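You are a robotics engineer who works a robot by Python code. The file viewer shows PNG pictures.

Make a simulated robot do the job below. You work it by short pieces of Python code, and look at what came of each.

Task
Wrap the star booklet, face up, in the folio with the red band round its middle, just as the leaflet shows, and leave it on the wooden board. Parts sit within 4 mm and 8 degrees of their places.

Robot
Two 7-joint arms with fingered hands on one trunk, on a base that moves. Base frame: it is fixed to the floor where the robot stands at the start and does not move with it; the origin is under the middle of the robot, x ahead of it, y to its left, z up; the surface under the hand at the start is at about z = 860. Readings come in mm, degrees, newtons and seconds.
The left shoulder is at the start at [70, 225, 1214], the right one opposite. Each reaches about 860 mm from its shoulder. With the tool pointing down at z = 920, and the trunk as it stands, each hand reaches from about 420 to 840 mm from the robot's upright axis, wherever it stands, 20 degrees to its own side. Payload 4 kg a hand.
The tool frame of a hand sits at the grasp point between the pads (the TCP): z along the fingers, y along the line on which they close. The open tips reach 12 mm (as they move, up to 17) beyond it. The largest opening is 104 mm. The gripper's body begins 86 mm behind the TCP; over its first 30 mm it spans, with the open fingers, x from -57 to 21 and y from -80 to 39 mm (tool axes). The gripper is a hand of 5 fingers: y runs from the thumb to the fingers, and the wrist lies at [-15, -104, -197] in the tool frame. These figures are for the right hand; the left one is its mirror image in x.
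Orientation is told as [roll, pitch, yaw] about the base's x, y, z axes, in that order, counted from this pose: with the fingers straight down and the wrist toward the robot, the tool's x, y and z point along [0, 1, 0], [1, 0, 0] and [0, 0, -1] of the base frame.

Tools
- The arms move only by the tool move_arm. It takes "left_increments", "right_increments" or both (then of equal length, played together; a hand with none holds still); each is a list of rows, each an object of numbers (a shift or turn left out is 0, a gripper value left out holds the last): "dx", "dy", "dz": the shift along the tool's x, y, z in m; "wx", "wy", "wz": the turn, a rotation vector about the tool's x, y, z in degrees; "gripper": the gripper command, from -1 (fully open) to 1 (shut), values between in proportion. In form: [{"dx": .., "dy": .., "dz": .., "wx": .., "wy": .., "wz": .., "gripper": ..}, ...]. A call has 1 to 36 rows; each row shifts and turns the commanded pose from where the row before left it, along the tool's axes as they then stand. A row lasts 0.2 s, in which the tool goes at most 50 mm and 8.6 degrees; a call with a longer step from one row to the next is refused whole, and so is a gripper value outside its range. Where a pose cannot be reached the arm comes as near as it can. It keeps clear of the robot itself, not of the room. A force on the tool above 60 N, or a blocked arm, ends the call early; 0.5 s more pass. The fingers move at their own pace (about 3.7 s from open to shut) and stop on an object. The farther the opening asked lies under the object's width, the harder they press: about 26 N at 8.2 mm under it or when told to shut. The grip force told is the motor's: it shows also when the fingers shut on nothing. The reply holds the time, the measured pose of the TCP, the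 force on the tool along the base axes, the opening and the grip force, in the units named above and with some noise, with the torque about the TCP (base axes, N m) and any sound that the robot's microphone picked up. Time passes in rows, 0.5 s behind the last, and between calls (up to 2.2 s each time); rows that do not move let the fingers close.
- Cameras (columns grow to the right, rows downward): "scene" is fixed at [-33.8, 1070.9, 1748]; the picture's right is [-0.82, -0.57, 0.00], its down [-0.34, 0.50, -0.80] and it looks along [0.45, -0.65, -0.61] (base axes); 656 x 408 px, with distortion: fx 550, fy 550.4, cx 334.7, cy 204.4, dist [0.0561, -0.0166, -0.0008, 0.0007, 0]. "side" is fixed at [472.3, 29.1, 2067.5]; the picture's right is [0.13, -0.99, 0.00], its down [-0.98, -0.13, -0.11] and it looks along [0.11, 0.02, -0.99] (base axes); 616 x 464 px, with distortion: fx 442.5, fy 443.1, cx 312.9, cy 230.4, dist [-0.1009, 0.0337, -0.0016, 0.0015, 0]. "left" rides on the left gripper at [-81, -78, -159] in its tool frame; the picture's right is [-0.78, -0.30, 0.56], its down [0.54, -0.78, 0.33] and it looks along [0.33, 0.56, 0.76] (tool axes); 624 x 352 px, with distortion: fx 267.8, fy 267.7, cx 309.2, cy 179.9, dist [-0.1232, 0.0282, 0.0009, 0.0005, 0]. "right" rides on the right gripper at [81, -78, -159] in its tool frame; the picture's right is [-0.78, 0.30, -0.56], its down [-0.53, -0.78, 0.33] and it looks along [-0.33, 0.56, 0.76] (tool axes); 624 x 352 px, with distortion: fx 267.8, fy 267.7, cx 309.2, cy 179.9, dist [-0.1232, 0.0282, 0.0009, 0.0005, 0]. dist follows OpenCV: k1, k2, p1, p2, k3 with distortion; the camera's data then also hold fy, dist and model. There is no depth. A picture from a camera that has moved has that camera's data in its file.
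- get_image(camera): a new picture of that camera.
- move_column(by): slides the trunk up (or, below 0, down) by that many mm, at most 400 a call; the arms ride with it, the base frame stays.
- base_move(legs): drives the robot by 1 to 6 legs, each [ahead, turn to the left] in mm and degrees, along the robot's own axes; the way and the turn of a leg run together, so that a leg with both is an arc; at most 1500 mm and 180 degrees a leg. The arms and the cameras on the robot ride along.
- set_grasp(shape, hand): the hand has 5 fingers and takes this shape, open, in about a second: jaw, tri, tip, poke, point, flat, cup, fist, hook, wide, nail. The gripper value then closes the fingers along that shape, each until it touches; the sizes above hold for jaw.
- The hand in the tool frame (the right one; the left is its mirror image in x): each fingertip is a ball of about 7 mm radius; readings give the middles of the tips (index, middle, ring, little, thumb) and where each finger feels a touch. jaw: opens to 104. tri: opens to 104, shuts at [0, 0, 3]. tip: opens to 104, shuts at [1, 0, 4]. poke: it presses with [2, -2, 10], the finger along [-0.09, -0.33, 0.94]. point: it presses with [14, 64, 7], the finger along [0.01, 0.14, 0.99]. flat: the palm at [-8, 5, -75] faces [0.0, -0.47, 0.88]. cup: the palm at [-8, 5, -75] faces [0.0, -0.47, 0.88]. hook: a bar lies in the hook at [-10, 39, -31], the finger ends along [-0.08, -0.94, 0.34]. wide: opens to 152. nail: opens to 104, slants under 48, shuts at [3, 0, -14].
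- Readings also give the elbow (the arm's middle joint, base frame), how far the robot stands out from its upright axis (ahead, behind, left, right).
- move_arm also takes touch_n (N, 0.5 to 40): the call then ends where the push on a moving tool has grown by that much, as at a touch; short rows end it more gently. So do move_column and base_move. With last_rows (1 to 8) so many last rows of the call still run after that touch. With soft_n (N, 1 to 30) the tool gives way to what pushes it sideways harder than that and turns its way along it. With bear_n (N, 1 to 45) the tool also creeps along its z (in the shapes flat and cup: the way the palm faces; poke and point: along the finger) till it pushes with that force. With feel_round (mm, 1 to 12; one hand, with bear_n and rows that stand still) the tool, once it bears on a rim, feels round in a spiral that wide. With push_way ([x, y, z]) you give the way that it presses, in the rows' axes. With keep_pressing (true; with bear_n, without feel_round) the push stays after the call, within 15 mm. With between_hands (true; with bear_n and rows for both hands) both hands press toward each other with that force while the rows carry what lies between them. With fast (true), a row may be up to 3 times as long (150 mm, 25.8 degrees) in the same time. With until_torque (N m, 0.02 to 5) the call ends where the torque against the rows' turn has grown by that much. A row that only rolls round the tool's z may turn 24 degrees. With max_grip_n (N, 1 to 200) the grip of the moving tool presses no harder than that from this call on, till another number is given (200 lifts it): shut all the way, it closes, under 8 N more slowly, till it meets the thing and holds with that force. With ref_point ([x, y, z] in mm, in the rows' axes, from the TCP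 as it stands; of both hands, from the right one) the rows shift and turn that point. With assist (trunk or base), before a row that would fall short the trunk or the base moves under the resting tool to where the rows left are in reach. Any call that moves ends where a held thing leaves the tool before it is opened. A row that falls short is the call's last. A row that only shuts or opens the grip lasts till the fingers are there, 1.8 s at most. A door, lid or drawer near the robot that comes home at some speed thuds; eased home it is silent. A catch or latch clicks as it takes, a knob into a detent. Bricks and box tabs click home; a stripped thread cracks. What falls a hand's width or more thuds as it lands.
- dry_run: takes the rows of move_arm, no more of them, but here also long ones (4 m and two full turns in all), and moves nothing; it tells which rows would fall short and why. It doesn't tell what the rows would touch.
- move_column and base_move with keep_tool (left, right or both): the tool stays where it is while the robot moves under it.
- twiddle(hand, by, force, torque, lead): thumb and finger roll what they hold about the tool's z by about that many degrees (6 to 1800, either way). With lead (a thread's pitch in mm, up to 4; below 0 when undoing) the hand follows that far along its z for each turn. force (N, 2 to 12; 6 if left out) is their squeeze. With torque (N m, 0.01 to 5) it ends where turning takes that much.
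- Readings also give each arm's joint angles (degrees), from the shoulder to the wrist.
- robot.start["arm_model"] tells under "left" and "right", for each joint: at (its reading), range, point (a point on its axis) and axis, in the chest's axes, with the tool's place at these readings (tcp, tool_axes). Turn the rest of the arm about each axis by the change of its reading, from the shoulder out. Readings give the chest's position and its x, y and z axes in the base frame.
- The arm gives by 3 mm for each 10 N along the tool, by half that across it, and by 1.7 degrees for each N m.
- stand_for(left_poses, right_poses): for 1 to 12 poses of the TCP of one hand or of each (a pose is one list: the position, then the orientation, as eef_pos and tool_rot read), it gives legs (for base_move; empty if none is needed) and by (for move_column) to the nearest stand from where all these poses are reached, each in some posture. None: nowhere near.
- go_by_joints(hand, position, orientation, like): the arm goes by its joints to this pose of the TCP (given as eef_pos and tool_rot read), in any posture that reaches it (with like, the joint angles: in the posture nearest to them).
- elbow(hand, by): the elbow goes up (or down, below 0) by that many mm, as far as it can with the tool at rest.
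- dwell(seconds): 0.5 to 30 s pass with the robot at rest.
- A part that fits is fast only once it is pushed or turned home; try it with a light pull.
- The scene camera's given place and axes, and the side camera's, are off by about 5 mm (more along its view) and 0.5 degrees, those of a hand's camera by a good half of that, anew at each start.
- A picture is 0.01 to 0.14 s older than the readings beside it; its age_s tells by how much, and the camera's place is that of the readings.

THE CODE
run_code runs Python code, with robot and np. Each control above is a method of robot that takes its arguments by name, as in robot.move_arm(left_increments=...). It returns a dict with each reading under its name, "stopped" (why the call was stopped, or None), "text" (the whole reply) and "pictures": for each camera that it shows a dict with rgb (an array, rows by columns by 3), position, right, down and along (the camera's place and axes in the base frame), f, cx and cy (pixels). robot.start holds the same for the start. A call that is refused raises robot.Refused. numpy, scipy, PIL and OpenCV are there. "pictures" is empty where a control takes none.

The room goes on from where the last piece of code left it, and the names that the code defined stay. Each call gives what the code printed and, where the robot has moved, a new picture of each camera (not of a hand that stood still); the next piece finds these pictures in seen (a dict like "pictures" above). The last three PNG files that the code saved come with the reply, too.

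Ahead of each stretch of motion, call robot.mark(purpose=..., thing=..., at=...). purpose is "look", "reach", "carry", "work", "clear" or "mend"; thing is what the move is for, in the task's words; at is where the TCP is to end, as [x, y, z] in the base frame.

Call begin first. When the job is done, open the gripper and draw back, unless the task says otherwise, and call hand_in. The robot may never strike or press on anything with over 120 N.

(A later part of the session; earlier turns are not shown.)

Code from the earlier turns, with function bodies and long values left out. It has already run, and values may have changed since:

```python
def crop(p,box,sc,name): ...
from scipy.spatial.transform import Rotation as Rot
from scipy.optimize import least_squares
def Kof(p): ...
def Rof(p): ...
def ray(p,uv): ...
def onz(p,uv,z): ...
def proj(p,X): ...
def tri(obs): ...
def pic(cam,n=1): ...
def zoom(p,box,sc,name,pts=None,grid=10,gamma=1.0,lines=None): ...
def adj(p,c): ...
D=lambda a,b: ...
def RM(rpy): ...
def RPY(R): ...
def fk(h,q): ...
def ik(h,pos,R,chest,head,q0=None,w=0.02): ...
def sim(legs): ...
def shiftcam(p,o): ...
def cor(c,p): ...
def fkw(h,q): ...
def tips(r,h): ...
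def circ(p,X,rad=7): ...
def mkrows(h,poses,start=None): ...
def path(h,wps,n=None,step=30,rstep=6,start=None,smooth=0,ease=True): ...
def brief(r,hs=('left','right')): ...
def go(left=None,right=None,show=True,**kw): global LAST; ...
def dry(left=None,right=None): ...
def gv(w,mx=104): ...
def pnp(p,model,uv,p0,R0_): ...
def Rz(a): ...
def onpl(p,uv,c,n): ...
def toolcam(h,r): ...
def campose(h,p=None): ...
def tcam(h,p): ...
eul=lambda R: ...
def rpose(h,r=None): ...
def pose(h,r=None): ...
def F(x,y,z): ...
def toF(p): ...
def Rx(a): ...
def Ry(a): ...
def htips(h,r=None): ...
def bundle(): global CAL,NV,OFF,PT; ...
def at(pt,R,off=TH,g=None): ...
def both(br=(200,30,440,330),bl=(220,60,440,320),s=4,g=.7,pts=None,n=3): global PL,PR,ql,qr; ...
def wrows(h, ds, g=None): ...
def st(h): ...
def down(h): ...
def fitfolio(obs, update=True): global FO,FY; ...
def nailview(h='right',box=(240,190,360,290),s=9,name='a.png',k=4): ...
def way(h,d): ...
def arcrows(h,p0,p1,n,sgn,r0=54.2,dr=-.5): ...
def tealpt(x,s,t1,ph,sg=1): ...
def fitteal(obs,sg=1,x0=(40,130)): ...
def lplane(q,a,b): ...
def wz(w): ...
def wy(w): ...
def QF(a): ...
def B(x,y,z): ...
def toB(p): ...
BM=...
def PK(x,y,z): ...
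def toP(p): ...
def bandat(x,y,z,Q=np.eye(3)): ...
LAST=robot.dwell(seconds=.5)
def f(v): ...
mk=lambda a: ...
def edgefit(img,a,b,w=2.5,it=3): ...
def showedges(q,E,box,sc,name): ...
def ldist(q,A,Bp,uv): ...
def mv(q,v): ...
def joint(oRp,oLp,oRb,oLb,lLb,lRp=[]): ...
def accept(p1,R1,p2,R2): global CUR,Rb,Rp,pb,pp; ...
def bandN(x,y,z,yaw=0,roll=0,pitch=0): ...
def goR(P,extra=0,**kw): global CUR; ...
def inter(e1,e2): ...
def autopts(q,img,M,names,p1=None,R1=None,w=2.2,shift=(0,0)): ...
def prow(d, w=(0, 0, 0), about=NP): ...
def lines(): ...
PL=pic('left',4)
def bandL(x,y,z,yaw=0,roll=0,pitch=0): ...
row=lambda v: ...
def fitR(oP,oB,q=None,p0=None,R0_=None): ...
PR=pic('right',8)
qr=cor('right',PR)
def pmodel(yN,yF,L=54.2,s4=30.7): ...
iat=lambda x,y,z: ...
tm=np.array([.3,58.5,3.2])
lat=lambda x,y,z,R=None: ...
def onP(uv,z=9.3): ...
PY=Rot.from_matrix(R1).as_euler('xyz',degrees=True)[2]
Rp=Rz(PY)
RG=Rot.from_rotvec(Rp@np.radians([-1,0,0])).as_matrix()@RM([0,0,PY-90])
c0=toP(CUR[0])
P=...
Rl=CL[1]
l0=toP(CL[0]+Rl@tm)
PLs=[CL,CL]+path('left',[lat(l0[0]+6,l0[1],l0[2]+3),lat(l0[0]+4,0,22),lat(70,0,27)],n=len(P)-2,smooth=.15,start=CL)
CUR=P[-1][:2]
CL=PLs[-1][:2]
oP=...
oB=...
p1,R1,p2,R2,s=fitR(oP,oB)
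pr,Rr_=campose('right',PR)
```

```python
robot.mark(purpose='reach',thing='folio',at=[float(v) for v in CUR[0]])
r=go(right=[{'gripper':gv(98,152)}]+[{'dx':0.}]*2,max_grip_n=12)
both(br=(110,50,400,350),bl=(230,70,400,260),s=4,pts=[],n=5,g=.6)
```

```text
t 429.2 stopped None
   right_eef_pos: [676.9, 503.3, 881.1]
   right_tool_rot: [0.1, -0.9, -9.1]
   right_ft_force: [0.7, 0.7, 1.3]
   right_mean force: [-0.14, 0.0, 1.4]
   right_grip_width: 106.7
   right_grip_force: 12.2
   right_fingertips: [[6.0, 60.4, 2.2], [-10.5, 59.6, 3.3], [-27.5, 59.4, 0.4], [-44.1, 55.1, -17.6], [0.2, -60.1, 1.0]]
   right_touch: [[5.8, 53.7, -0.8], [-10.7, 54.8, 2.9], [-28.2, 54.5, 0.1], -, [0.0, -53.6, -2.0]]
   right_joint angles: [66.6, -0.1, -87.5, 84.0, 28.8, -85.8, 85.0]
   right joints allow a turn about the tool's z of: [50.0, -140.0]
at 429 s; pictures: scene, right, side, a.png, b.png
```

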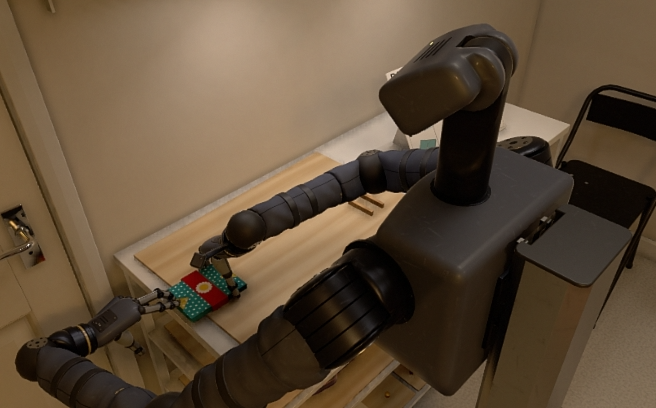

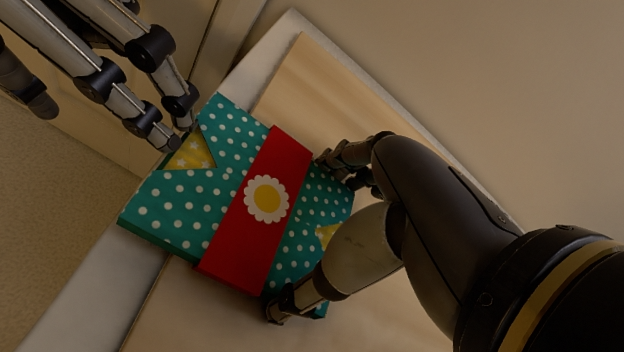

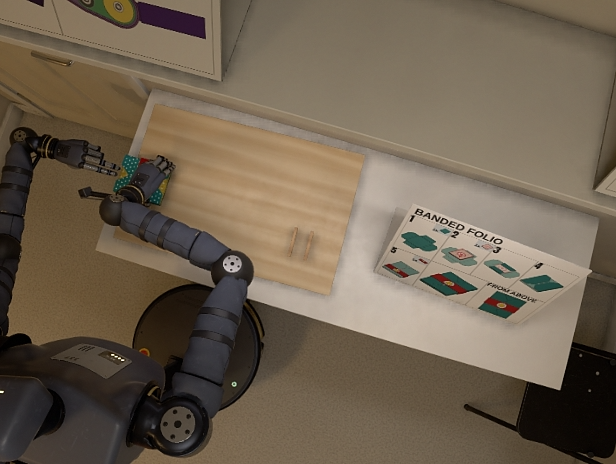

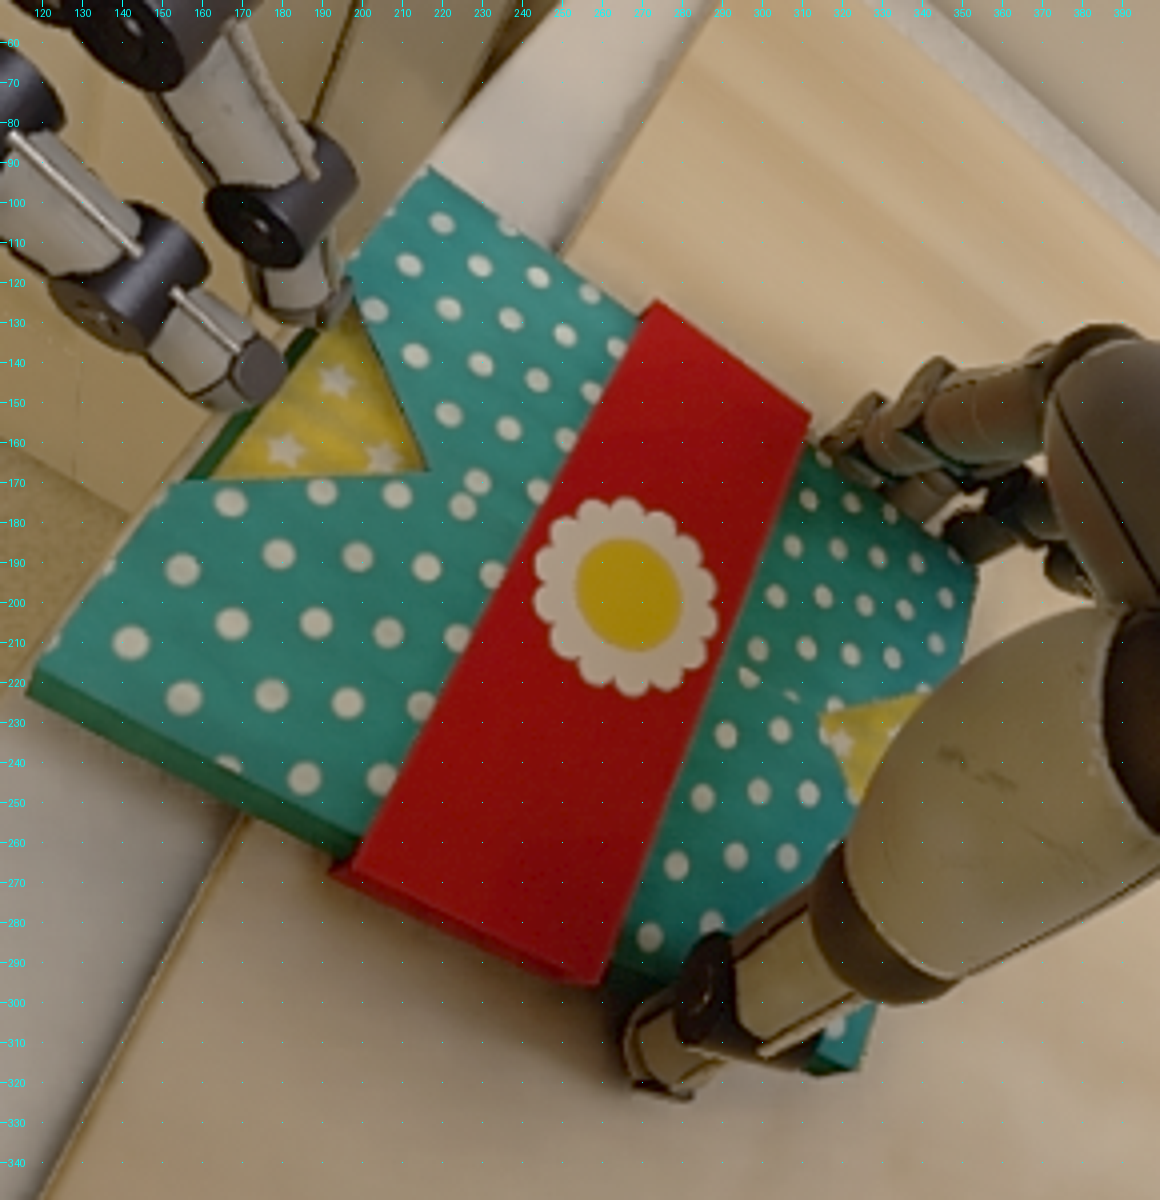

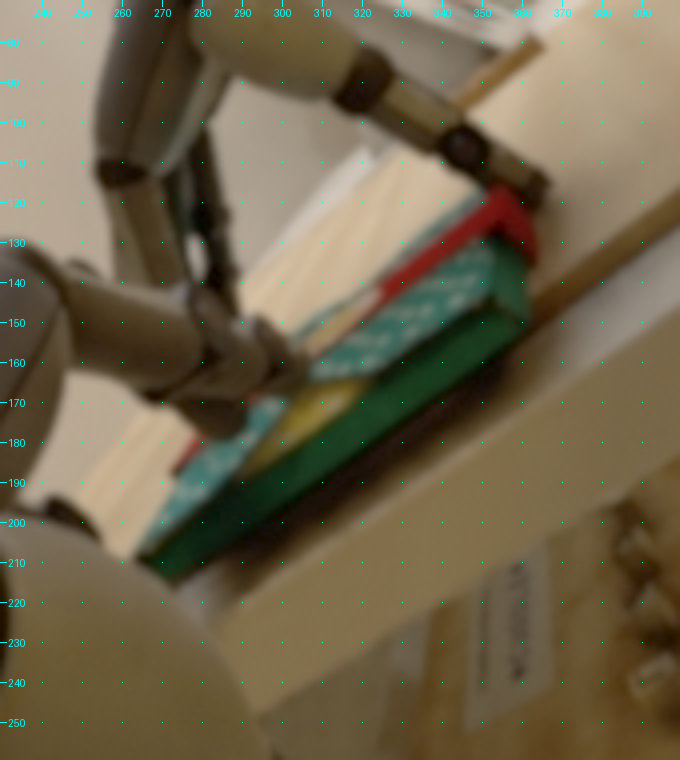

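```python
CUR=campose('right',PR);CL=campose('left',PL)
PY=81.3;Rp=Rz(PY);pp=np.array([p1[0],p1[1],871.])+Rp@np.array([0,-1.5,0])
D=[(0,0,2),(-1,0,4.5),(-6,0,6),(-15,0,6.5),(-27,0,6.5),(-39,0,6.5),(-49,0,5.5),(-54,0,3.5),(-55,0,1.5),(-55,0,.2)]
P=[(CUR[0]+Rp@np.array(d),CUR[1]) for d in D]
pp=pp+Rp@np.array([-55,0,0]);Rl=CL[1]
PLs=path('left',[lat(58,0,22)],n=len(P),start=CL)
rl=mkrows('left',PLs,start=CL);rr=mkrows('right',P,start=CUR)
d=robot.dry_run(left_increments=rl,right_increments=rr)['text'];print(d[:260])
if d.startswith('every row'):
    robot.mark(purpose='carry',thing='wrapped folio',at=[float(v) for v in P[-1][0]])
    r=go(left=rl,right=rr);CUR=P[-1][:2];CL=PLs[-1][:2]
    both(br=(110,50,400,350),bl=(230,70,400,260),s=4,pts=list(htips('left')[:2]),n=5,g=.6)
```

```text
every row is in reach
left fingertips at the last pose, as now bent (base frame): [[675.0, 544.0, 893.0], [693.0, 541.0, 893.0], [719.0, 627.0, 897.0], [731.0, 631.0, 902.0], [697.0, 634.0, 820.0]]
right fingertips at the last pose, as now bent (base frame): [
t 431.7 stopped None
   left_eef_pos: [691.5, 589.8, 858.5]
   left_tool_rot: [2.6, -39.0, -98.3]
   left_ft_force: [-0.3, -0.1, 0.0]
   left_grip_width: 103.2
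   left_grip_force: 0.1
   left_fingertips: [[-8.9, 59.2, 3.2], [9.0, 58.4, 3.6], [24.9, -6.7, -54.6], [36.6, -7.6, -61.4], [-0.6, -59.1, 2.0]]
   left_joint angles: [28.5, 27.9, -10.3, 62.4, 105.5, -91.2, -92.9]
   right_eef_pos: [669.9, 449.3, 880.3]
   right_tool_rot: [0.1, -0.9, -9.1]
   right_ft_force: [0.1, 0.1, 1.0]
   right_grip_width: 106.2
   right_grip_force: 11.9
   right_fingertips: [[6.0, 59.2, 2.5], [-11.0, 58.3, 2.9], [-27.5, 59.4, 0.4], [-44.1, 55.1, -17.6], [-1.3, -61.5, 1.5]]
   right_touch: [[6.7, 52.4, 1.4], [-10.4, 54.3, 4.0], [-27.7, 53.9, -0.3], -, [-0.5, -53.5, -2.1]]
   right_joint angles: [66.5, 9.3, -87.4, 93.2, 29.0, -85.8, 84.8]
   left joints allow a turn about the tool's z of: [90.0, -240.0]
   right joints allow a turn about the tool's z of: [90.0, -160.0]
at 432 s; pictures: scene, right, left, side, a.png, b.png
```

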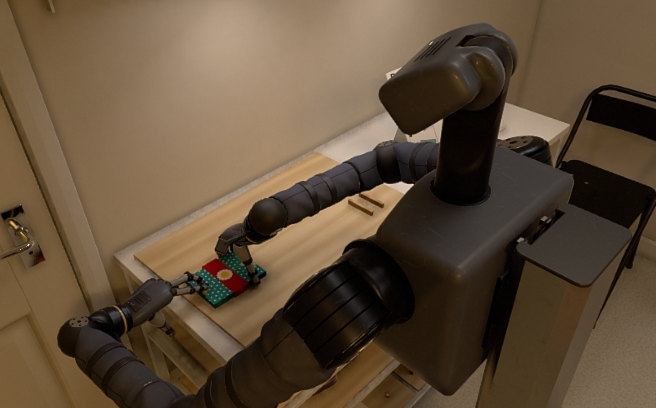

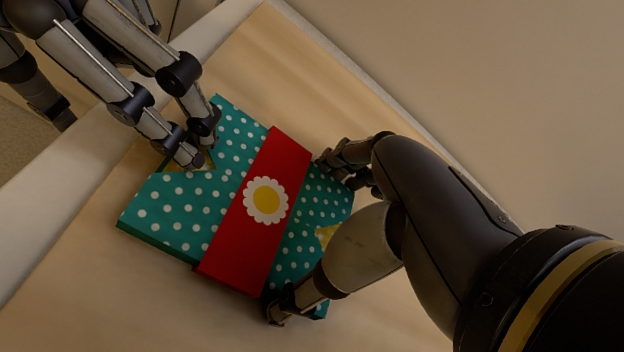

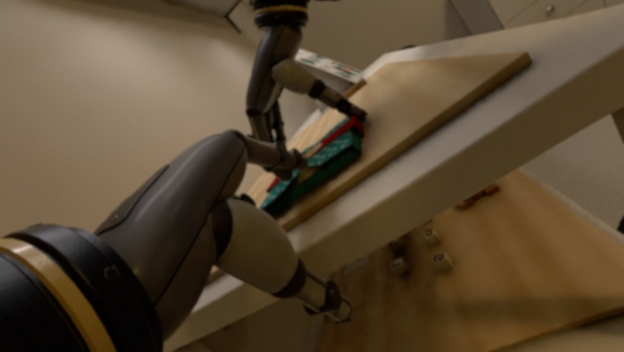

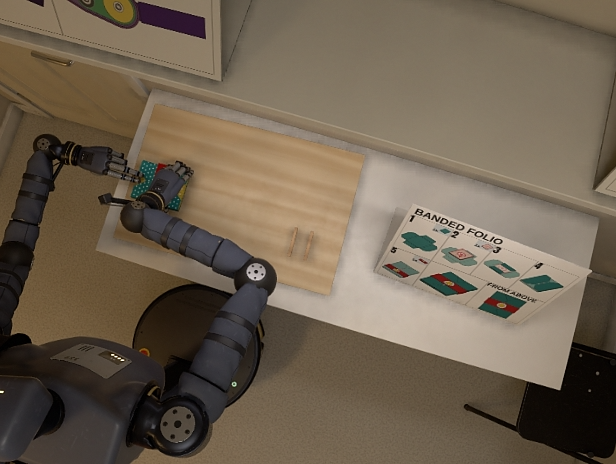

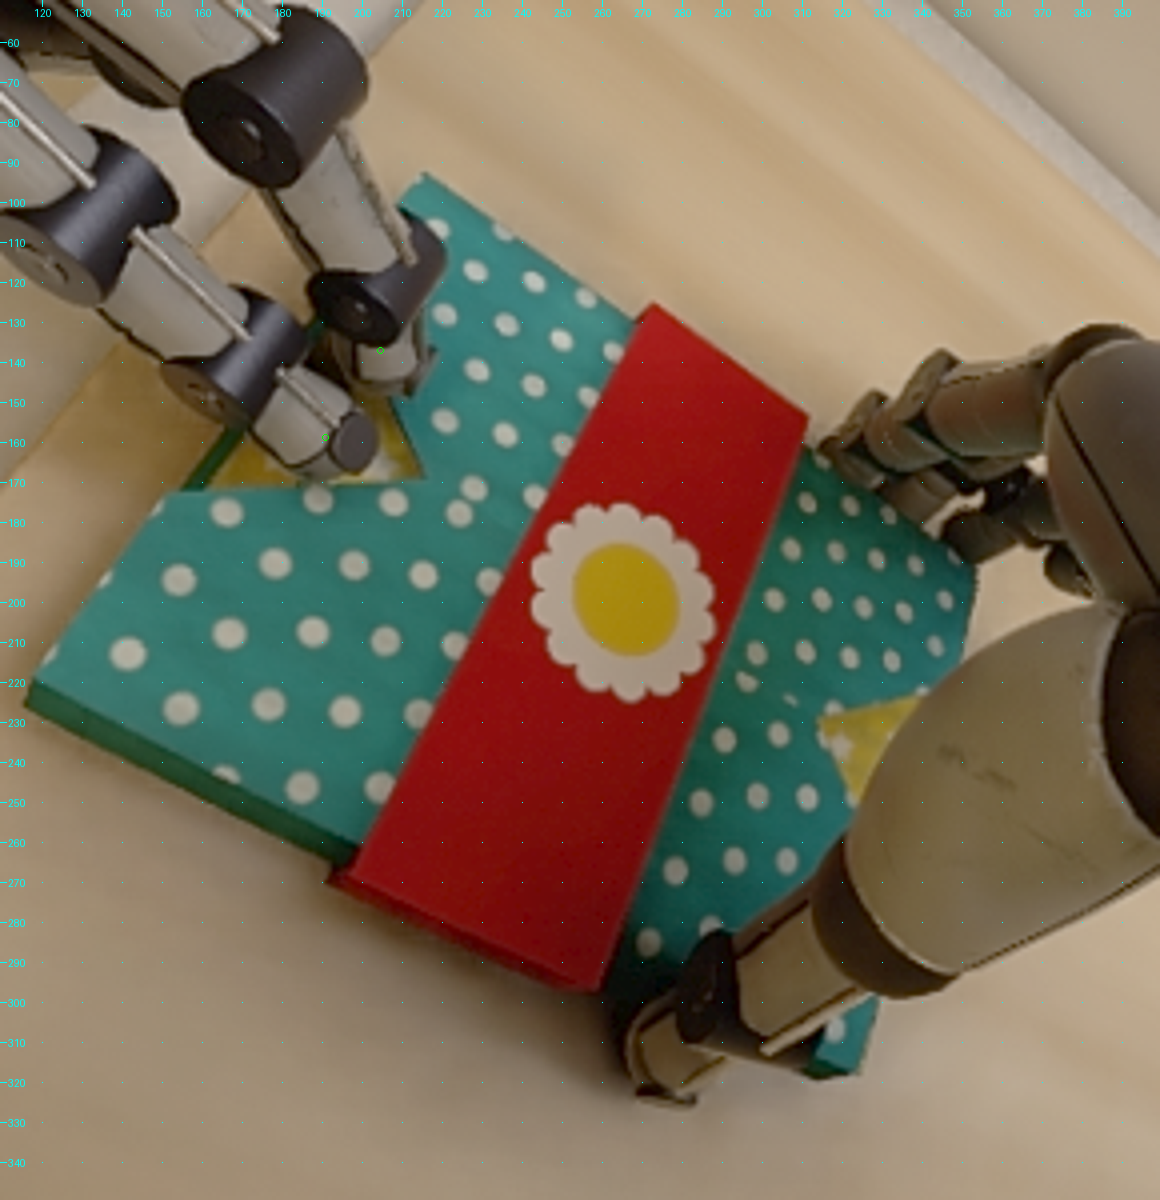

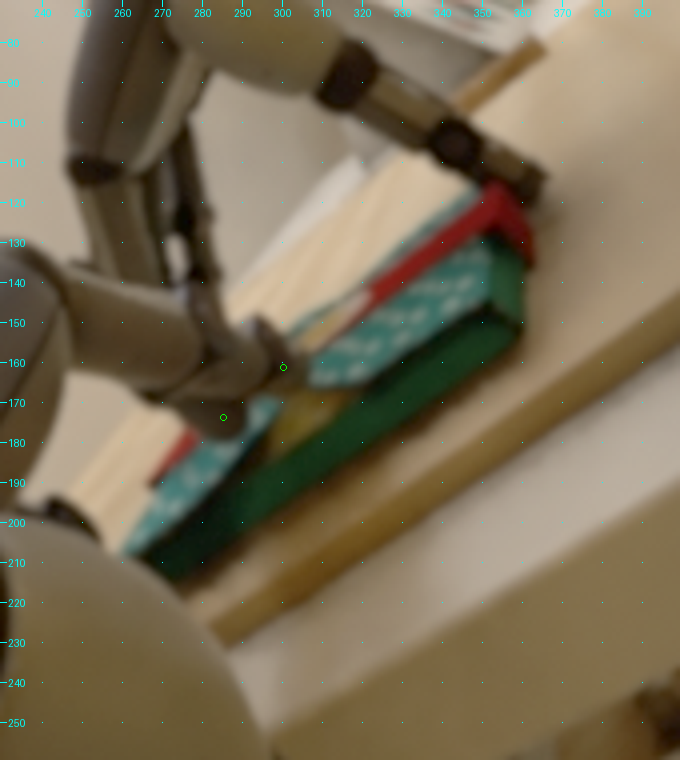

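```python
oP=dict(oNL=(117.7,218.3),bNL=(115.3,225.7),n1=(150,172.3),n2=(215.5,169),oFL=(215.7,92.3),oNR=(324,317.3),n3=(314,228.7))
oB=dict(fFt=(272.7,125),bFt=(312,154),fNt=(196.5,268),fNb=(191,270.7),bNt=(258.7,297.7),seal=(265.8,199.2))
def fitR(oP,oB,q=None,p0=None,R0_=None,w=56.7):
    q=q or qr;p0=pp if p0 is None else p0;Ra=Rp if R0_ is None else R0_
    def un(v):
        p1=p0+v[:3];R1=Ra@Rot.from_rotvec(v[3:6]/57.3).as_matrix()
        return p1,R1,p1+R1@v[6:9],R1@Rot.from_rotvec(v[9:12]/57.3).as_matrix(),pmodel(*v[12:16])
    def f(v):
        p1,R1,p2,R2,M=un(v);o=[]
        for k,uv in oP.items(): o+=list((proj(q,p1+R1@np.array(M[k],float))[0]-uv)/.4)
        for k,uv in oB.items(): o+=list((proj(q,p2+R2@np.array(BM[k],float))[0]-uv)/.4)
        return np.r_[o,v[7]/2,(v[8]+2.)/.4,v[9]/.3,v[10]/.8,v[11]/2,(v[12]-w)/2,(v[13]+w)/2,(v[14]-54.1)/.4,(v[15]-30.5)/.4,R1[2,1]*57.3/.3]
    s=least_squares(f,np.r_[np.zeros(12),w,-w,54.2,30.7]);p1,R1,p2,R2,M=un(s.x)
    print('max res',np.abs(s.fun).max().round(1),'pkg',p1,Rot.from_matrix(R1).as_euler('xyz',degrees=True),'moved',s.x[:3]@Ra,'\n band',s.x[6:12],'yN,yF,L,s4',s.x[12:])
    return p1,R1,p2,R2,s
p1,R1,p2,R2,s=fitR(oP,oB,w=54)
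for t in htips('left'): print('left tip',(t-p1)@R1)
for z in (21,24): print(z,onP((191.5,159.5),z),onP((206,139),z))
print('apex',onP((215.5,169),11.6),'crease',onP((161.3,171.7),9.3),'board edge',onP((112,172),-2),onP((172,97),-2))
print('table edge',onP((40,152),-10))
```

```text
max res 2.6 pkg [674.32 486.42 872.67] [-0.22 -0.3  81.44] moved [1.45 1.25 1.67] 
 band [ 2.05  0.09 -1.8   0.12 -0.14  0.09] yN,yF,L,s4 [ 53.1  -54.22  53.91  30.16]
left tip [55.71  6.95 20.56]
left tip [ 56.66 -10.95  20.23]
left tip [144.38 -23.87  24.24]
left tip [149.78 -35.27  29.24]
left tip [148.11  -0.35 -53.43]
21 [55.23  7.26 21.  ] [55.25 -9.88 21.  ]
24 [55.07  8.79 24.  ] [55.1  -8.01 24.  ]
apex [40.35 -0.74 11.6 ] crease [65.92 18.43  9.3 ] board edge [89.33 29.63 -2.  ] [ 92.56 -38.13  -2.  ]
table edge [127.7   37.91 -10.  ]
at 432 s; pictures: none, as the robot has not moved
```

```python
pp=p1;Rp=Rz(81.4)
pl,Rl=pose('left');tr=lambda d:row(Rl.T@(Rp@np.array(d,float)))
DN=(Rl.T@np.array([0,0,-1.])).tolist()
robot.mark(purpose='work',thing='folio',at=[float(v) for v in pl+Rp@np.array([9,1,-7])])
r=go(left=[tr([2.2,1,-2])]+[tr([.2,0,0])]*5+[tr([1.5,0,0])]*4,bear_n=12,push_way=DN,keep_pressing=True,show=['left','right'])
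both(br=(110,70,330,290),bl=(230,90,400,240),s=5,pts=[],n=2,g=.6)
```

```text
t 434.2 stopped None
   left_eef_pos: [691.8, 594.4, 844.9]
   left_tool_rot: [3.4, -40.3, -98.9]
   left_ft_force: [-1.4, -7.6, 12.8]
   left_still pressing with: 12
   left_grip_width: 102.1
   left_grip_force: 0.0
   left_fingertips: [[-8.9, 61.2, 2.3], [9.1, 62.1, 3.0], [24.9, -6.7, -54.6], [36.6, -7.6, -61.4], [-0.6, -59.1, 2.0]]
   left_touch: [[-8.8, 58.6, 5.9], [10.7, 62.2, 9.0], -, -, -]
   left_joint angles: [29.1, 27.4, -10.1, 57.7, 106.0, -92.6, -97.1]
   right_eef_pos: [669.0, 449.1, 880.8]
   right_tool_rot: [0.1, -0.9, -9.0]
   right_ft_force: [2.7, 2.0, 0.9]
   right_grip_width: 105.5
   right_grip_force: 11.9
   right_fingertips: [[6.0, 59.2, 2.5], [-11.0, 58.3, 2.9], [-25.8, 59.4, 0.3], [-44.1, 55.1, -17.6], [1.1, -60.5, 1.0]]
   right_touch: [[6.9, 54.4, 0.9], [-10.8, 53.8, 3.5], [-26.9, 54.1, 0.5], -, [1.3, -54.3, -2.1]]
   right_joint angles: [66.6, 9.1, -87.4, 93.0, 29.2, -85.8, 84.7]
   left joints allow a turn about the tool's z of: [80.0, -250.0]
at 434 s; pictures: scene, left, side, a.png, b.png
```

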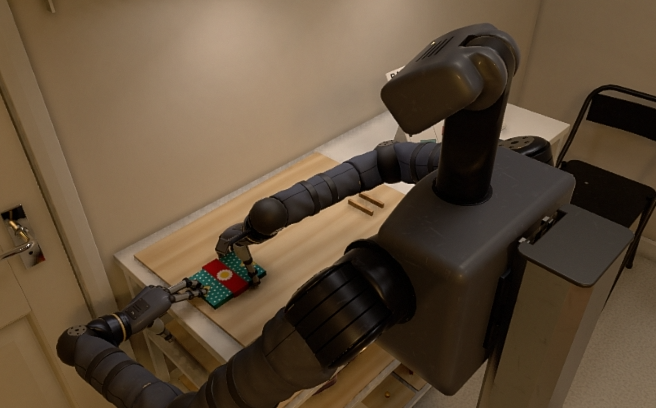

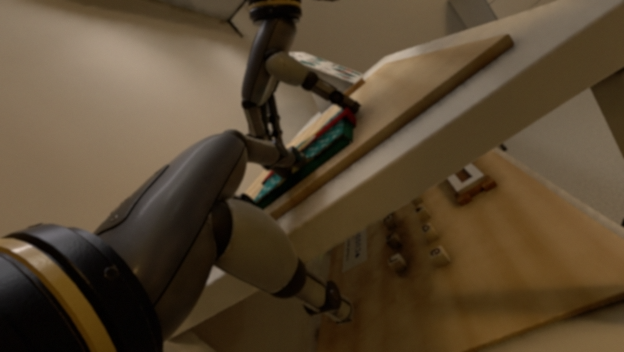

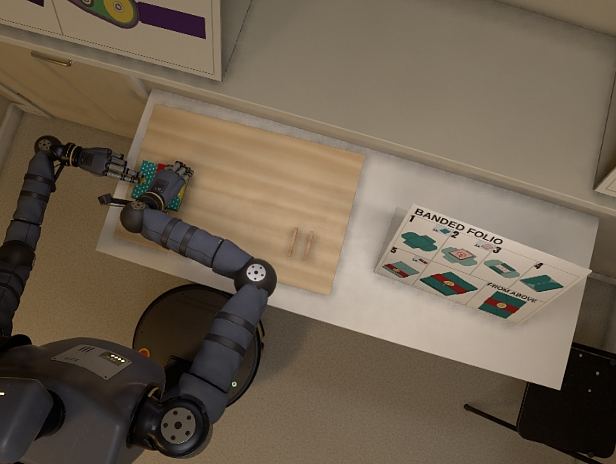

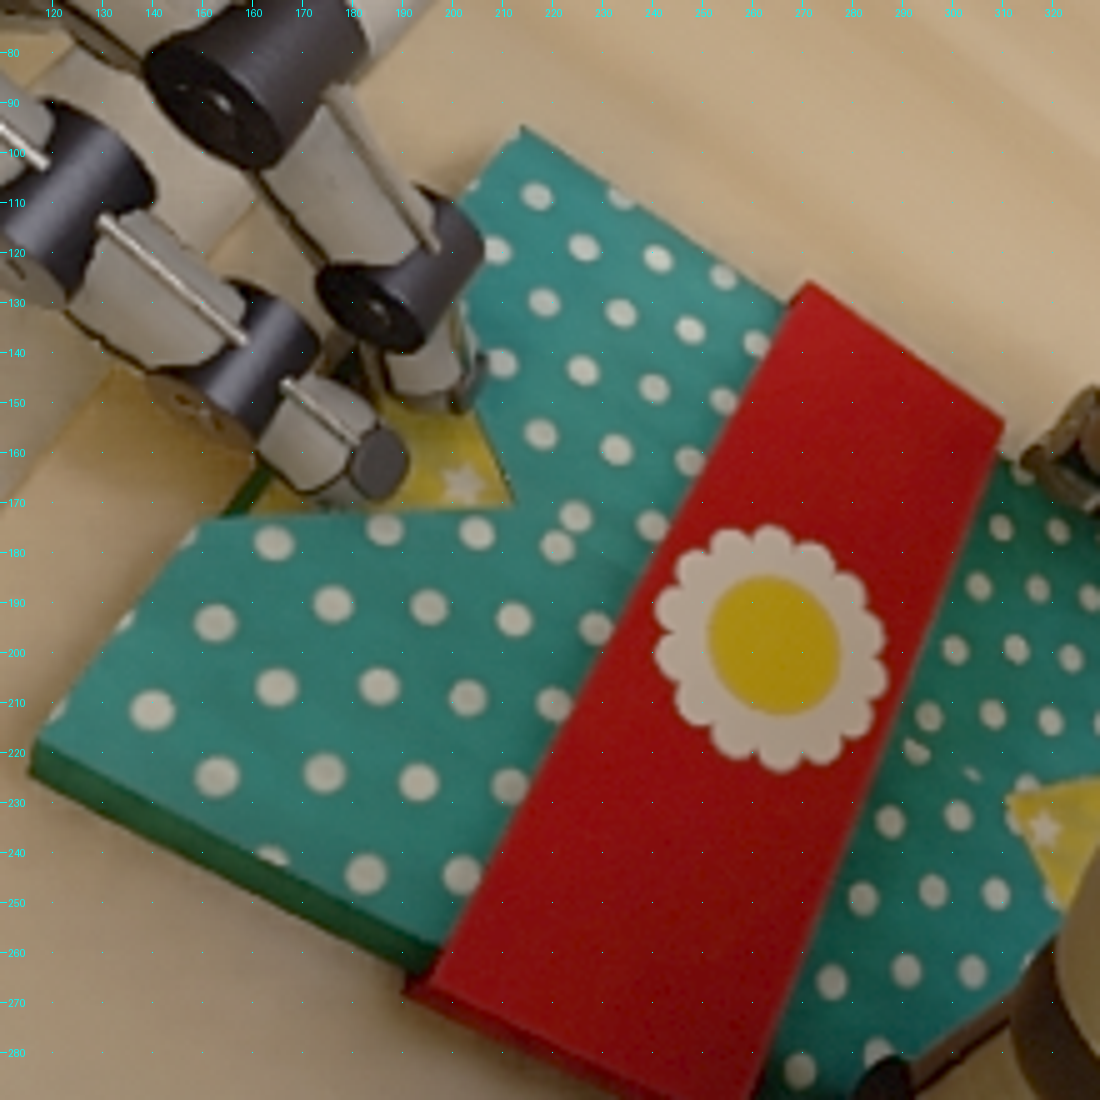

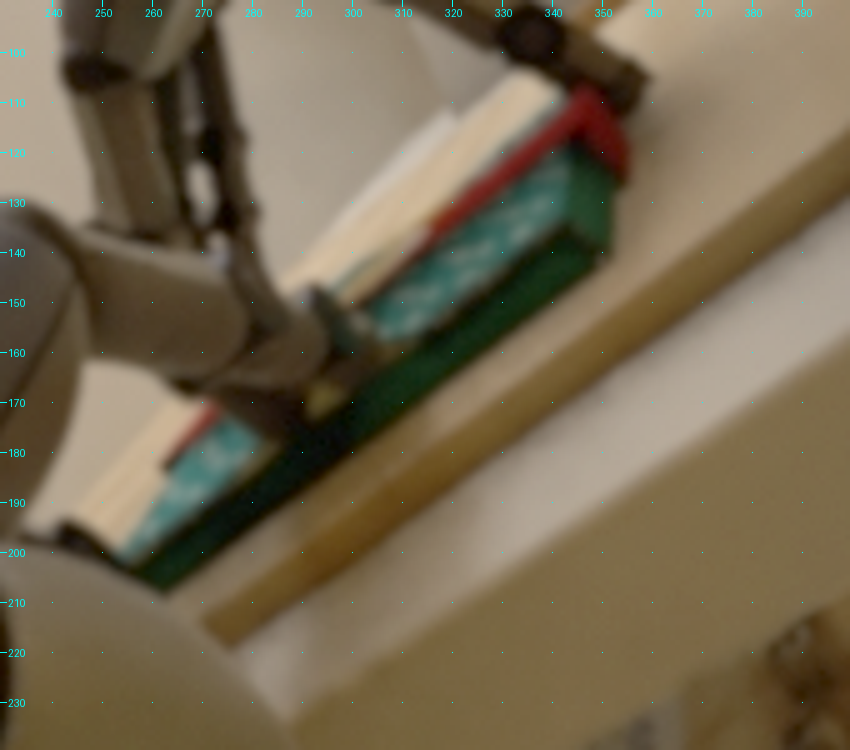

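```python
robot.mark(purpose='work',thing='folio',at=[float(v) for v in pose('left')[0]+Rp@np.array([5,0,0])])
r=go(left=[tr([1.7,0,0])]*3,bear_n=12,push_way=DN,keep_pressing=True,show=['left','right'])
both(br=(110,70,330,290),bl=(230,90,400,240),s=5,pts=[],n=2,g=.6)
```

```text
t 435.2 stopped None
   left_eef_pos: [692.4, 602.9, 847.7]
   left_tool_rot: [3.3, -40.6, -98.9]
   left_ft_force: [-2.0, -2.8, 14.9]
   left_still pressing with: 12
   left_grip_width: 100.6
   left_grip_force: 0.1
   left_fingertips: [[-7.1, 56.4, 3.3], [9.1, 56.2, 3.6], [24.9, -6.7, -54.6], [36.6, -7.6, -61.4], [-0.6, -59.1, 2.0]]
   left_touch: [[-9.3, 53.8, 7.5], [6.1, 56.2, 8.5], -, -, -]
   left_joint angles: [29.5, 27.8, -9.7, 57.0, 106.4, -93.5, -97.5]
   right_eef_pos: [668.4, 449.4, 882.5]
   right_tool_rot: [0.0, -0.9, -9.1]
   right_ft_force: [1.6, -0.4, 2.6]
   right_grip_width: 104.1
   right_grip_force: 12.0
   right_fingertips: [[6.0, 59.2, 2.5], [-11.0, 58.3, 2.9], [-27.8, 59.0, 0.3], [-44.1, 55.1, -17.6], [-0.3, -61.1, 0.8]]
   right_touch: [[6.1, 54.3, 1.0], [-10.9, 54.1, 4.5], [-28.3, 54.0, -0.5], -, [0.7, -53.6, -1.8]]
   right_joint angles: [66.6, 9.2, -87.4, 93.0, 29.3, -85.8, 84.6]
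   left joints allow a turn about the tool's z of: [80.0, -250.0]
at 435 s; pictures: scene, left, side, a.png, b.png
```

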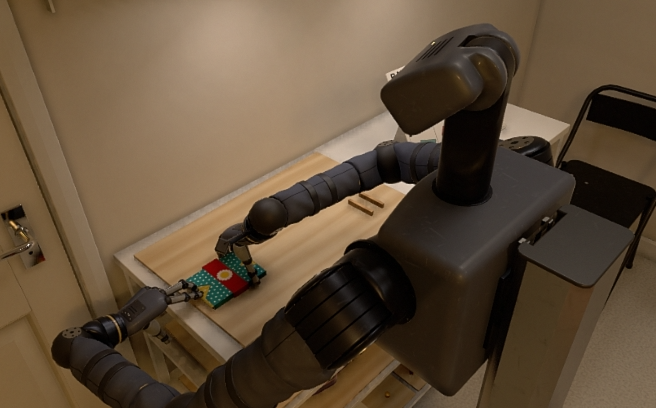

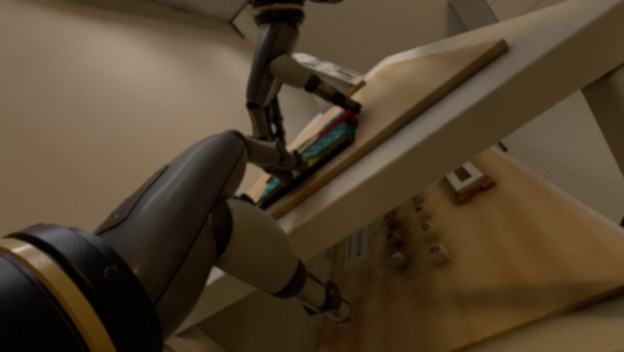

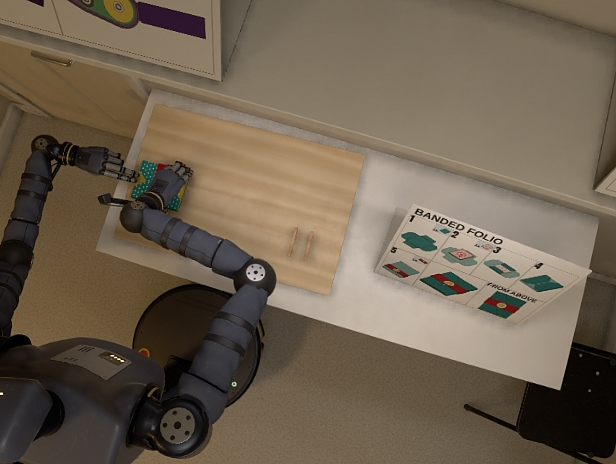

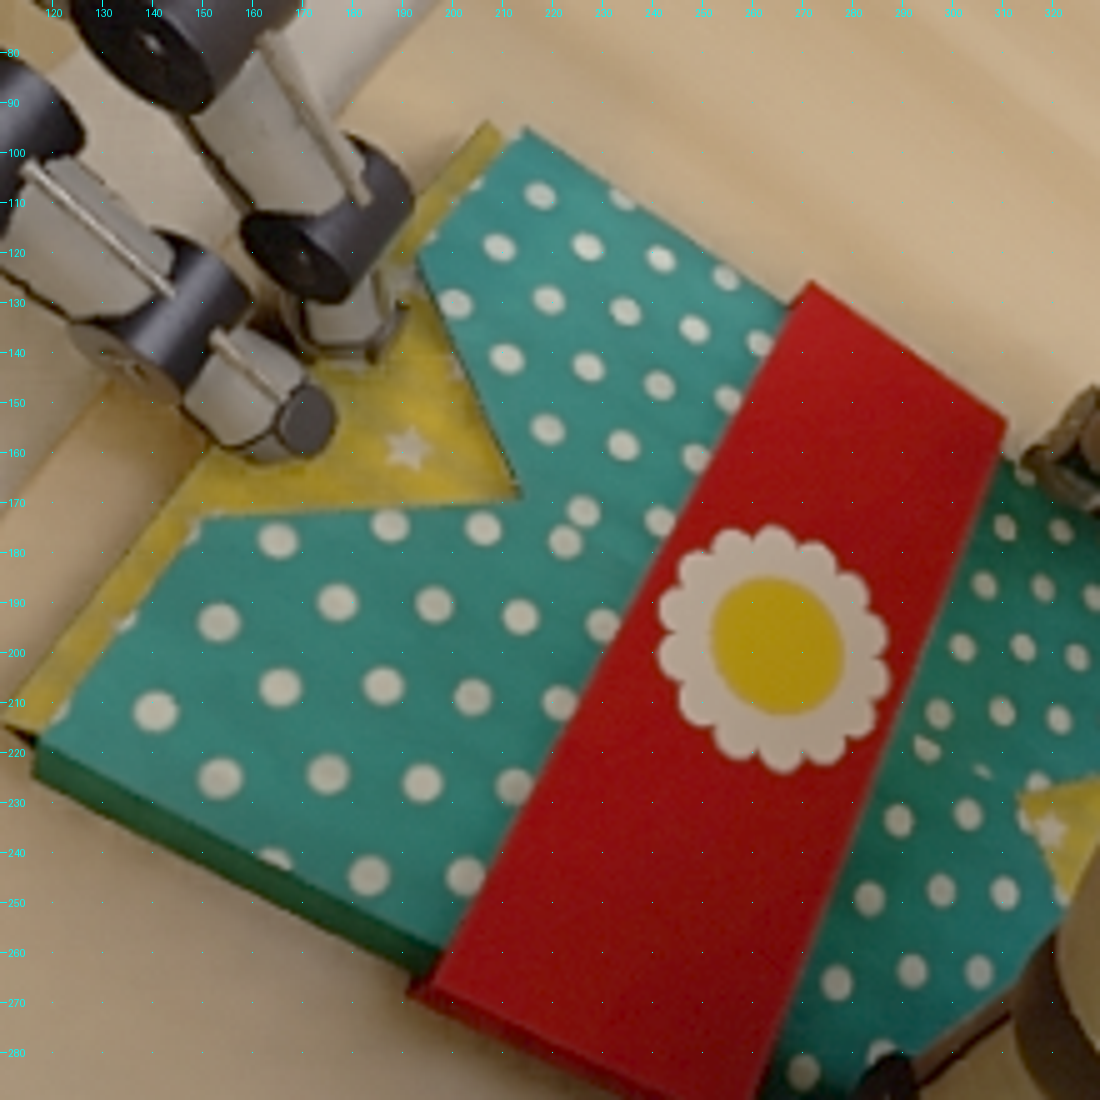

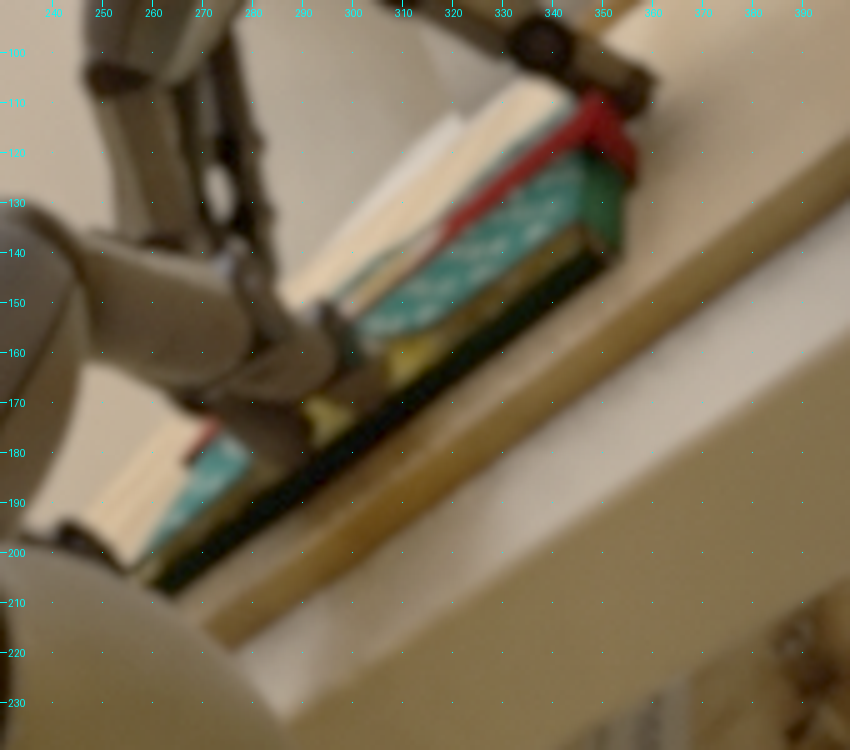

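```python
pl,Rl=pose('left');print(toP(htips('left')[:2]))
PLs=[(pl+Rp@np.array(d),Rl) for d in [(0,0,4),(0,0,8),(0,0,12),(3,0,15),(9,0,15),(14,0,13)]]
robot.mark(purpose='reach',thing='folio',at=[float(v) for v in PLs[-1][0]])
r=go(left=PLs,show=['left','right']);print(toP(htips('left')[:2]))
both(br=(90,70,330,290),bl=(230,90,400,240),s=5,pts=[],n=4,g=.6)
```

```text
[[71.86  7.5  10.62]
 [72.35 -8.69 10.96]]
t 436.8 stopped None
   left_eef_pos: [694.5, 617.3, 851.6]
   left_tool_rot: [2.5, -39.2, -98.3]
   left_ft_force: [-0.7, 0.6, 0.5]
   left_grip_width: 99.1
   left_grip_force: 0.0
   left_fingertips: [[-8.8, 57.7, 2.4], [8.6, 58.4, 4.6], [24.9, -6.7, -54.6], [36.6, -7.6, -61.4], [-0.6, -59.1, 2.0]]
   left_joint angles: [29.9, 29.3, -9.4, 57.3, 105.9, -94.5, -96.2]
   right_eef_pos: [668.3, 449.8, 881.3]
   right_tool_rot: [0.1, -1.0, -9.2]
   right_ft_force: [-0.2, 0.5, 0.1]
   right_grip_width: 102.2
   right_grip_force: 12.2
   right_fingertips: [[6.5, 57.6, 2.6], [-10.7, 59.2, 3.3], [-28.5, 57.8, -0.3], [-44.1, 55.1, -17.6], [-0.9, -61.7, 0.8]]
   right_touch: [[6.4, 52.6, 0.0], [-11.0, 53.3, 4.5], [-27.9, 52.2, -0.3], -, [-0.1, -54.6, -1.6]]
   right_joint angles: [66.5, 9.3, -87.4, 93.2, 29.1, -85.8, 84.8]
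   left joints allow a turn about the tool's z of: [80.0, -250.0]
[[84.92  7.94 14.33]
 [83.51 -9.54 13.6 ]]
at 437 s; pictures: scene, left, side, a.png, b.png
```

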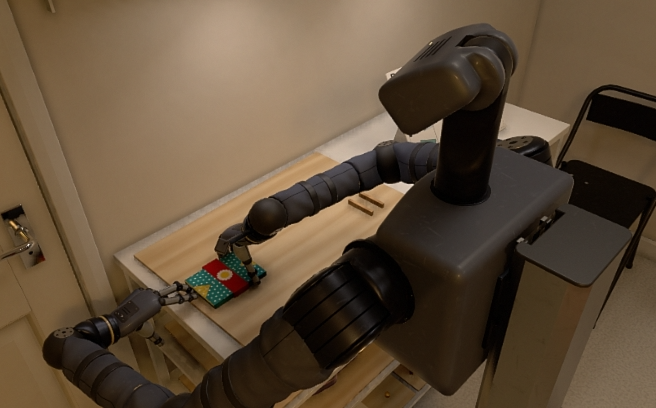

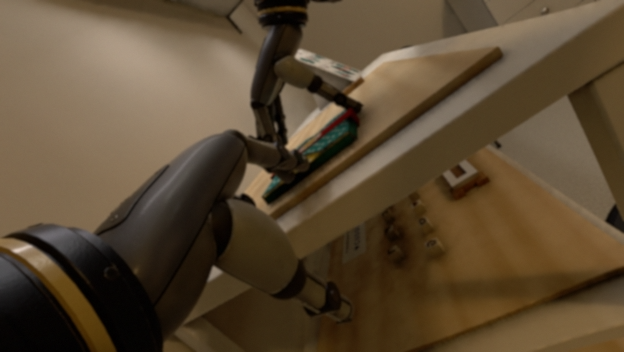

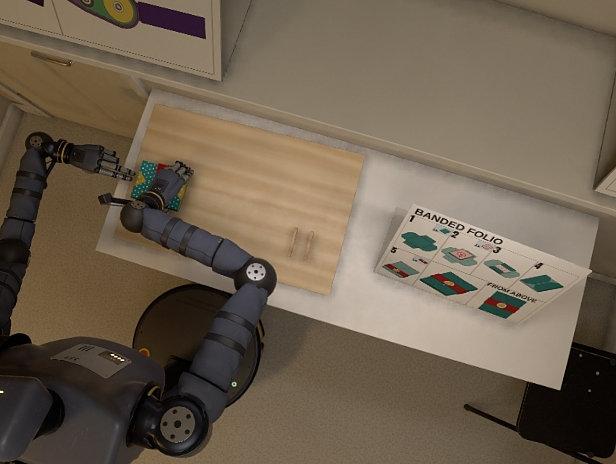

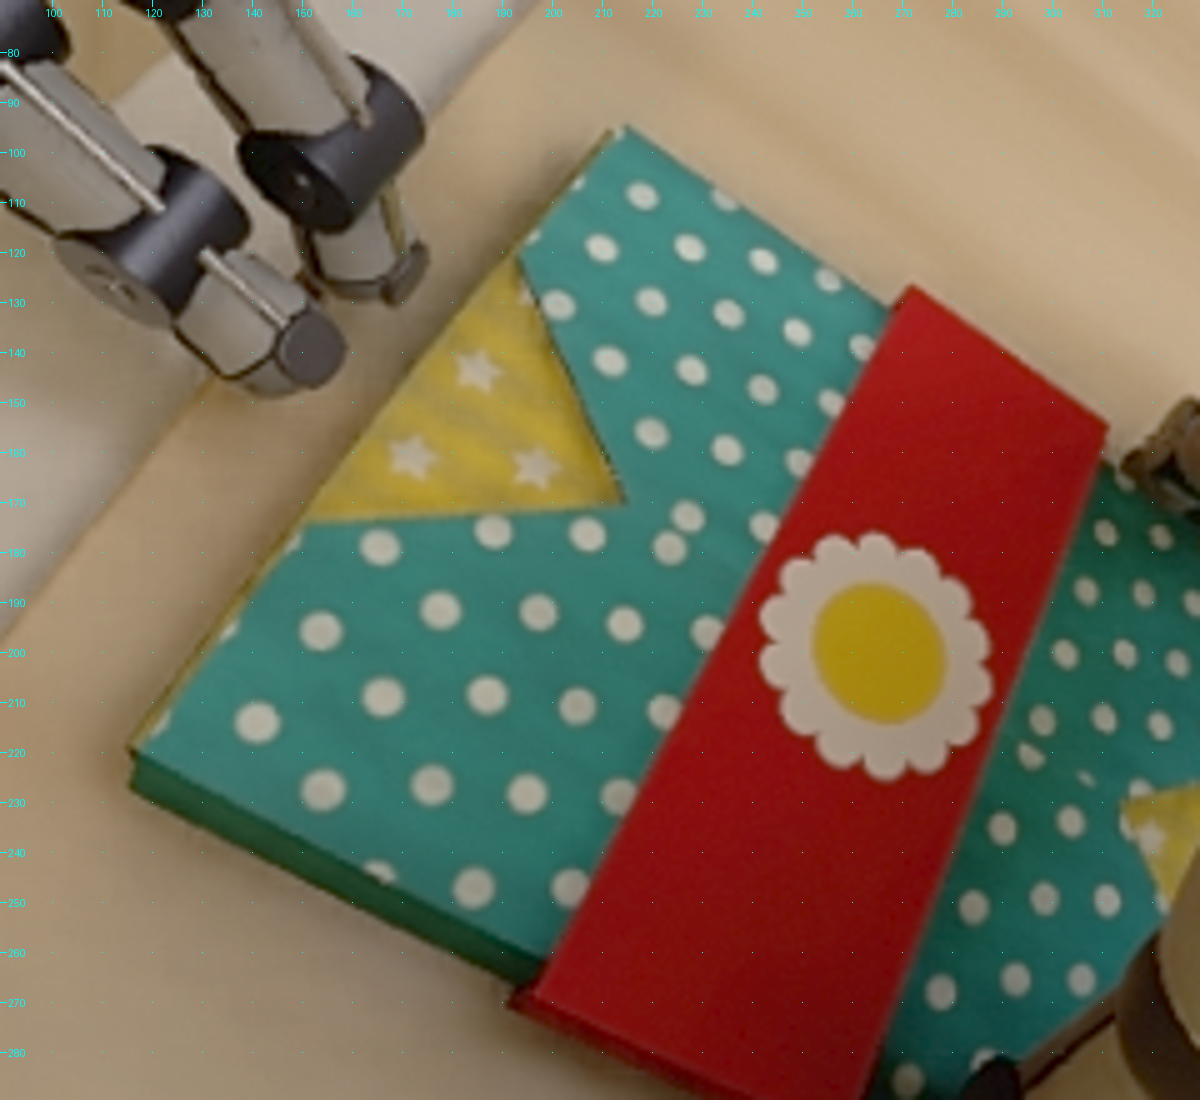

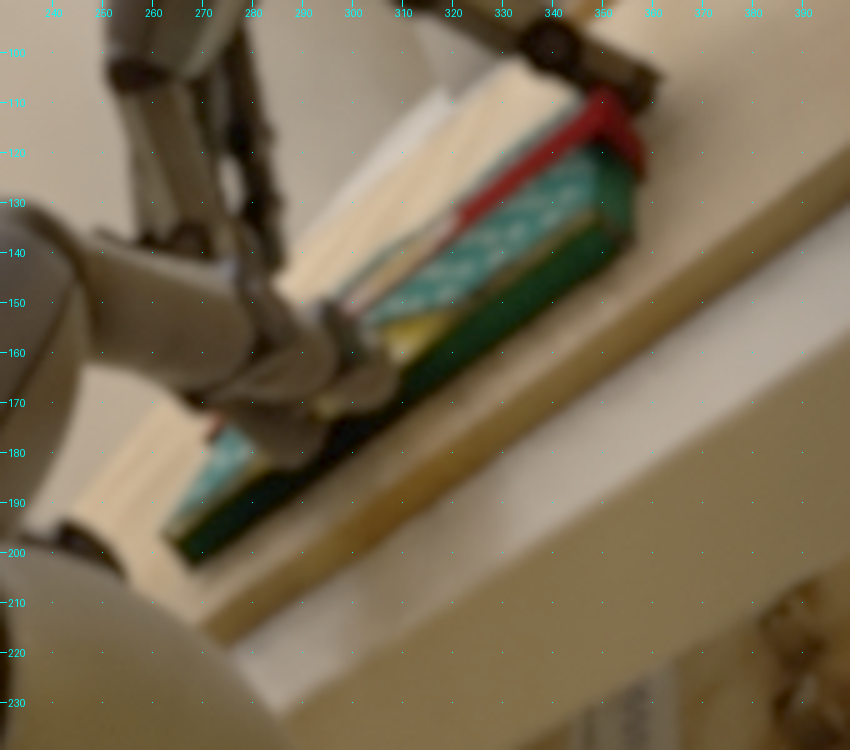

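```python
robot.mark(purpose='clear',thing='wrapped folio',at=[float(v) for v in CUR[0]])
r=go(right=[{'gripper':gv(130,152)}])
both(br=(100,70,380,340),bl=(230,90,400,240),s=4.3,pts=[],n=10,g=.6)
zoom(qr,(205,160,325,240),10,'c.png',gamma=.45)
```

```text
t 438.2 stopped None
   right_eef_pos: [670.0, 449.7, 879.9]
   right_tool_rot: [0.1, -1.0, -9.1]
   right_ft_force: [-0.3, 1.1, 0.6]
   right_mean force: [0.16, -0.14, 0.17]
   right_grip_width: 130.7
   right_grip_force: 0.1
   right_fingertips: [[6.5, 72.0, -5.0], [-11.4, 72.0, -3.5], [-28.5, 73.1, -7.8], [-42.5, 69.2, -28.6], [0.5, -73.4, -6.2]]
   right_joint angles: [66.5, 9.3, -87.5, 93.1, 28.9, -85.7, 84.8]
   right joints allow a turn about the tool's z of: [90.0, -160.0]
at 438 s; pictures: scene, right, side, a.png, b.png, c.png
```

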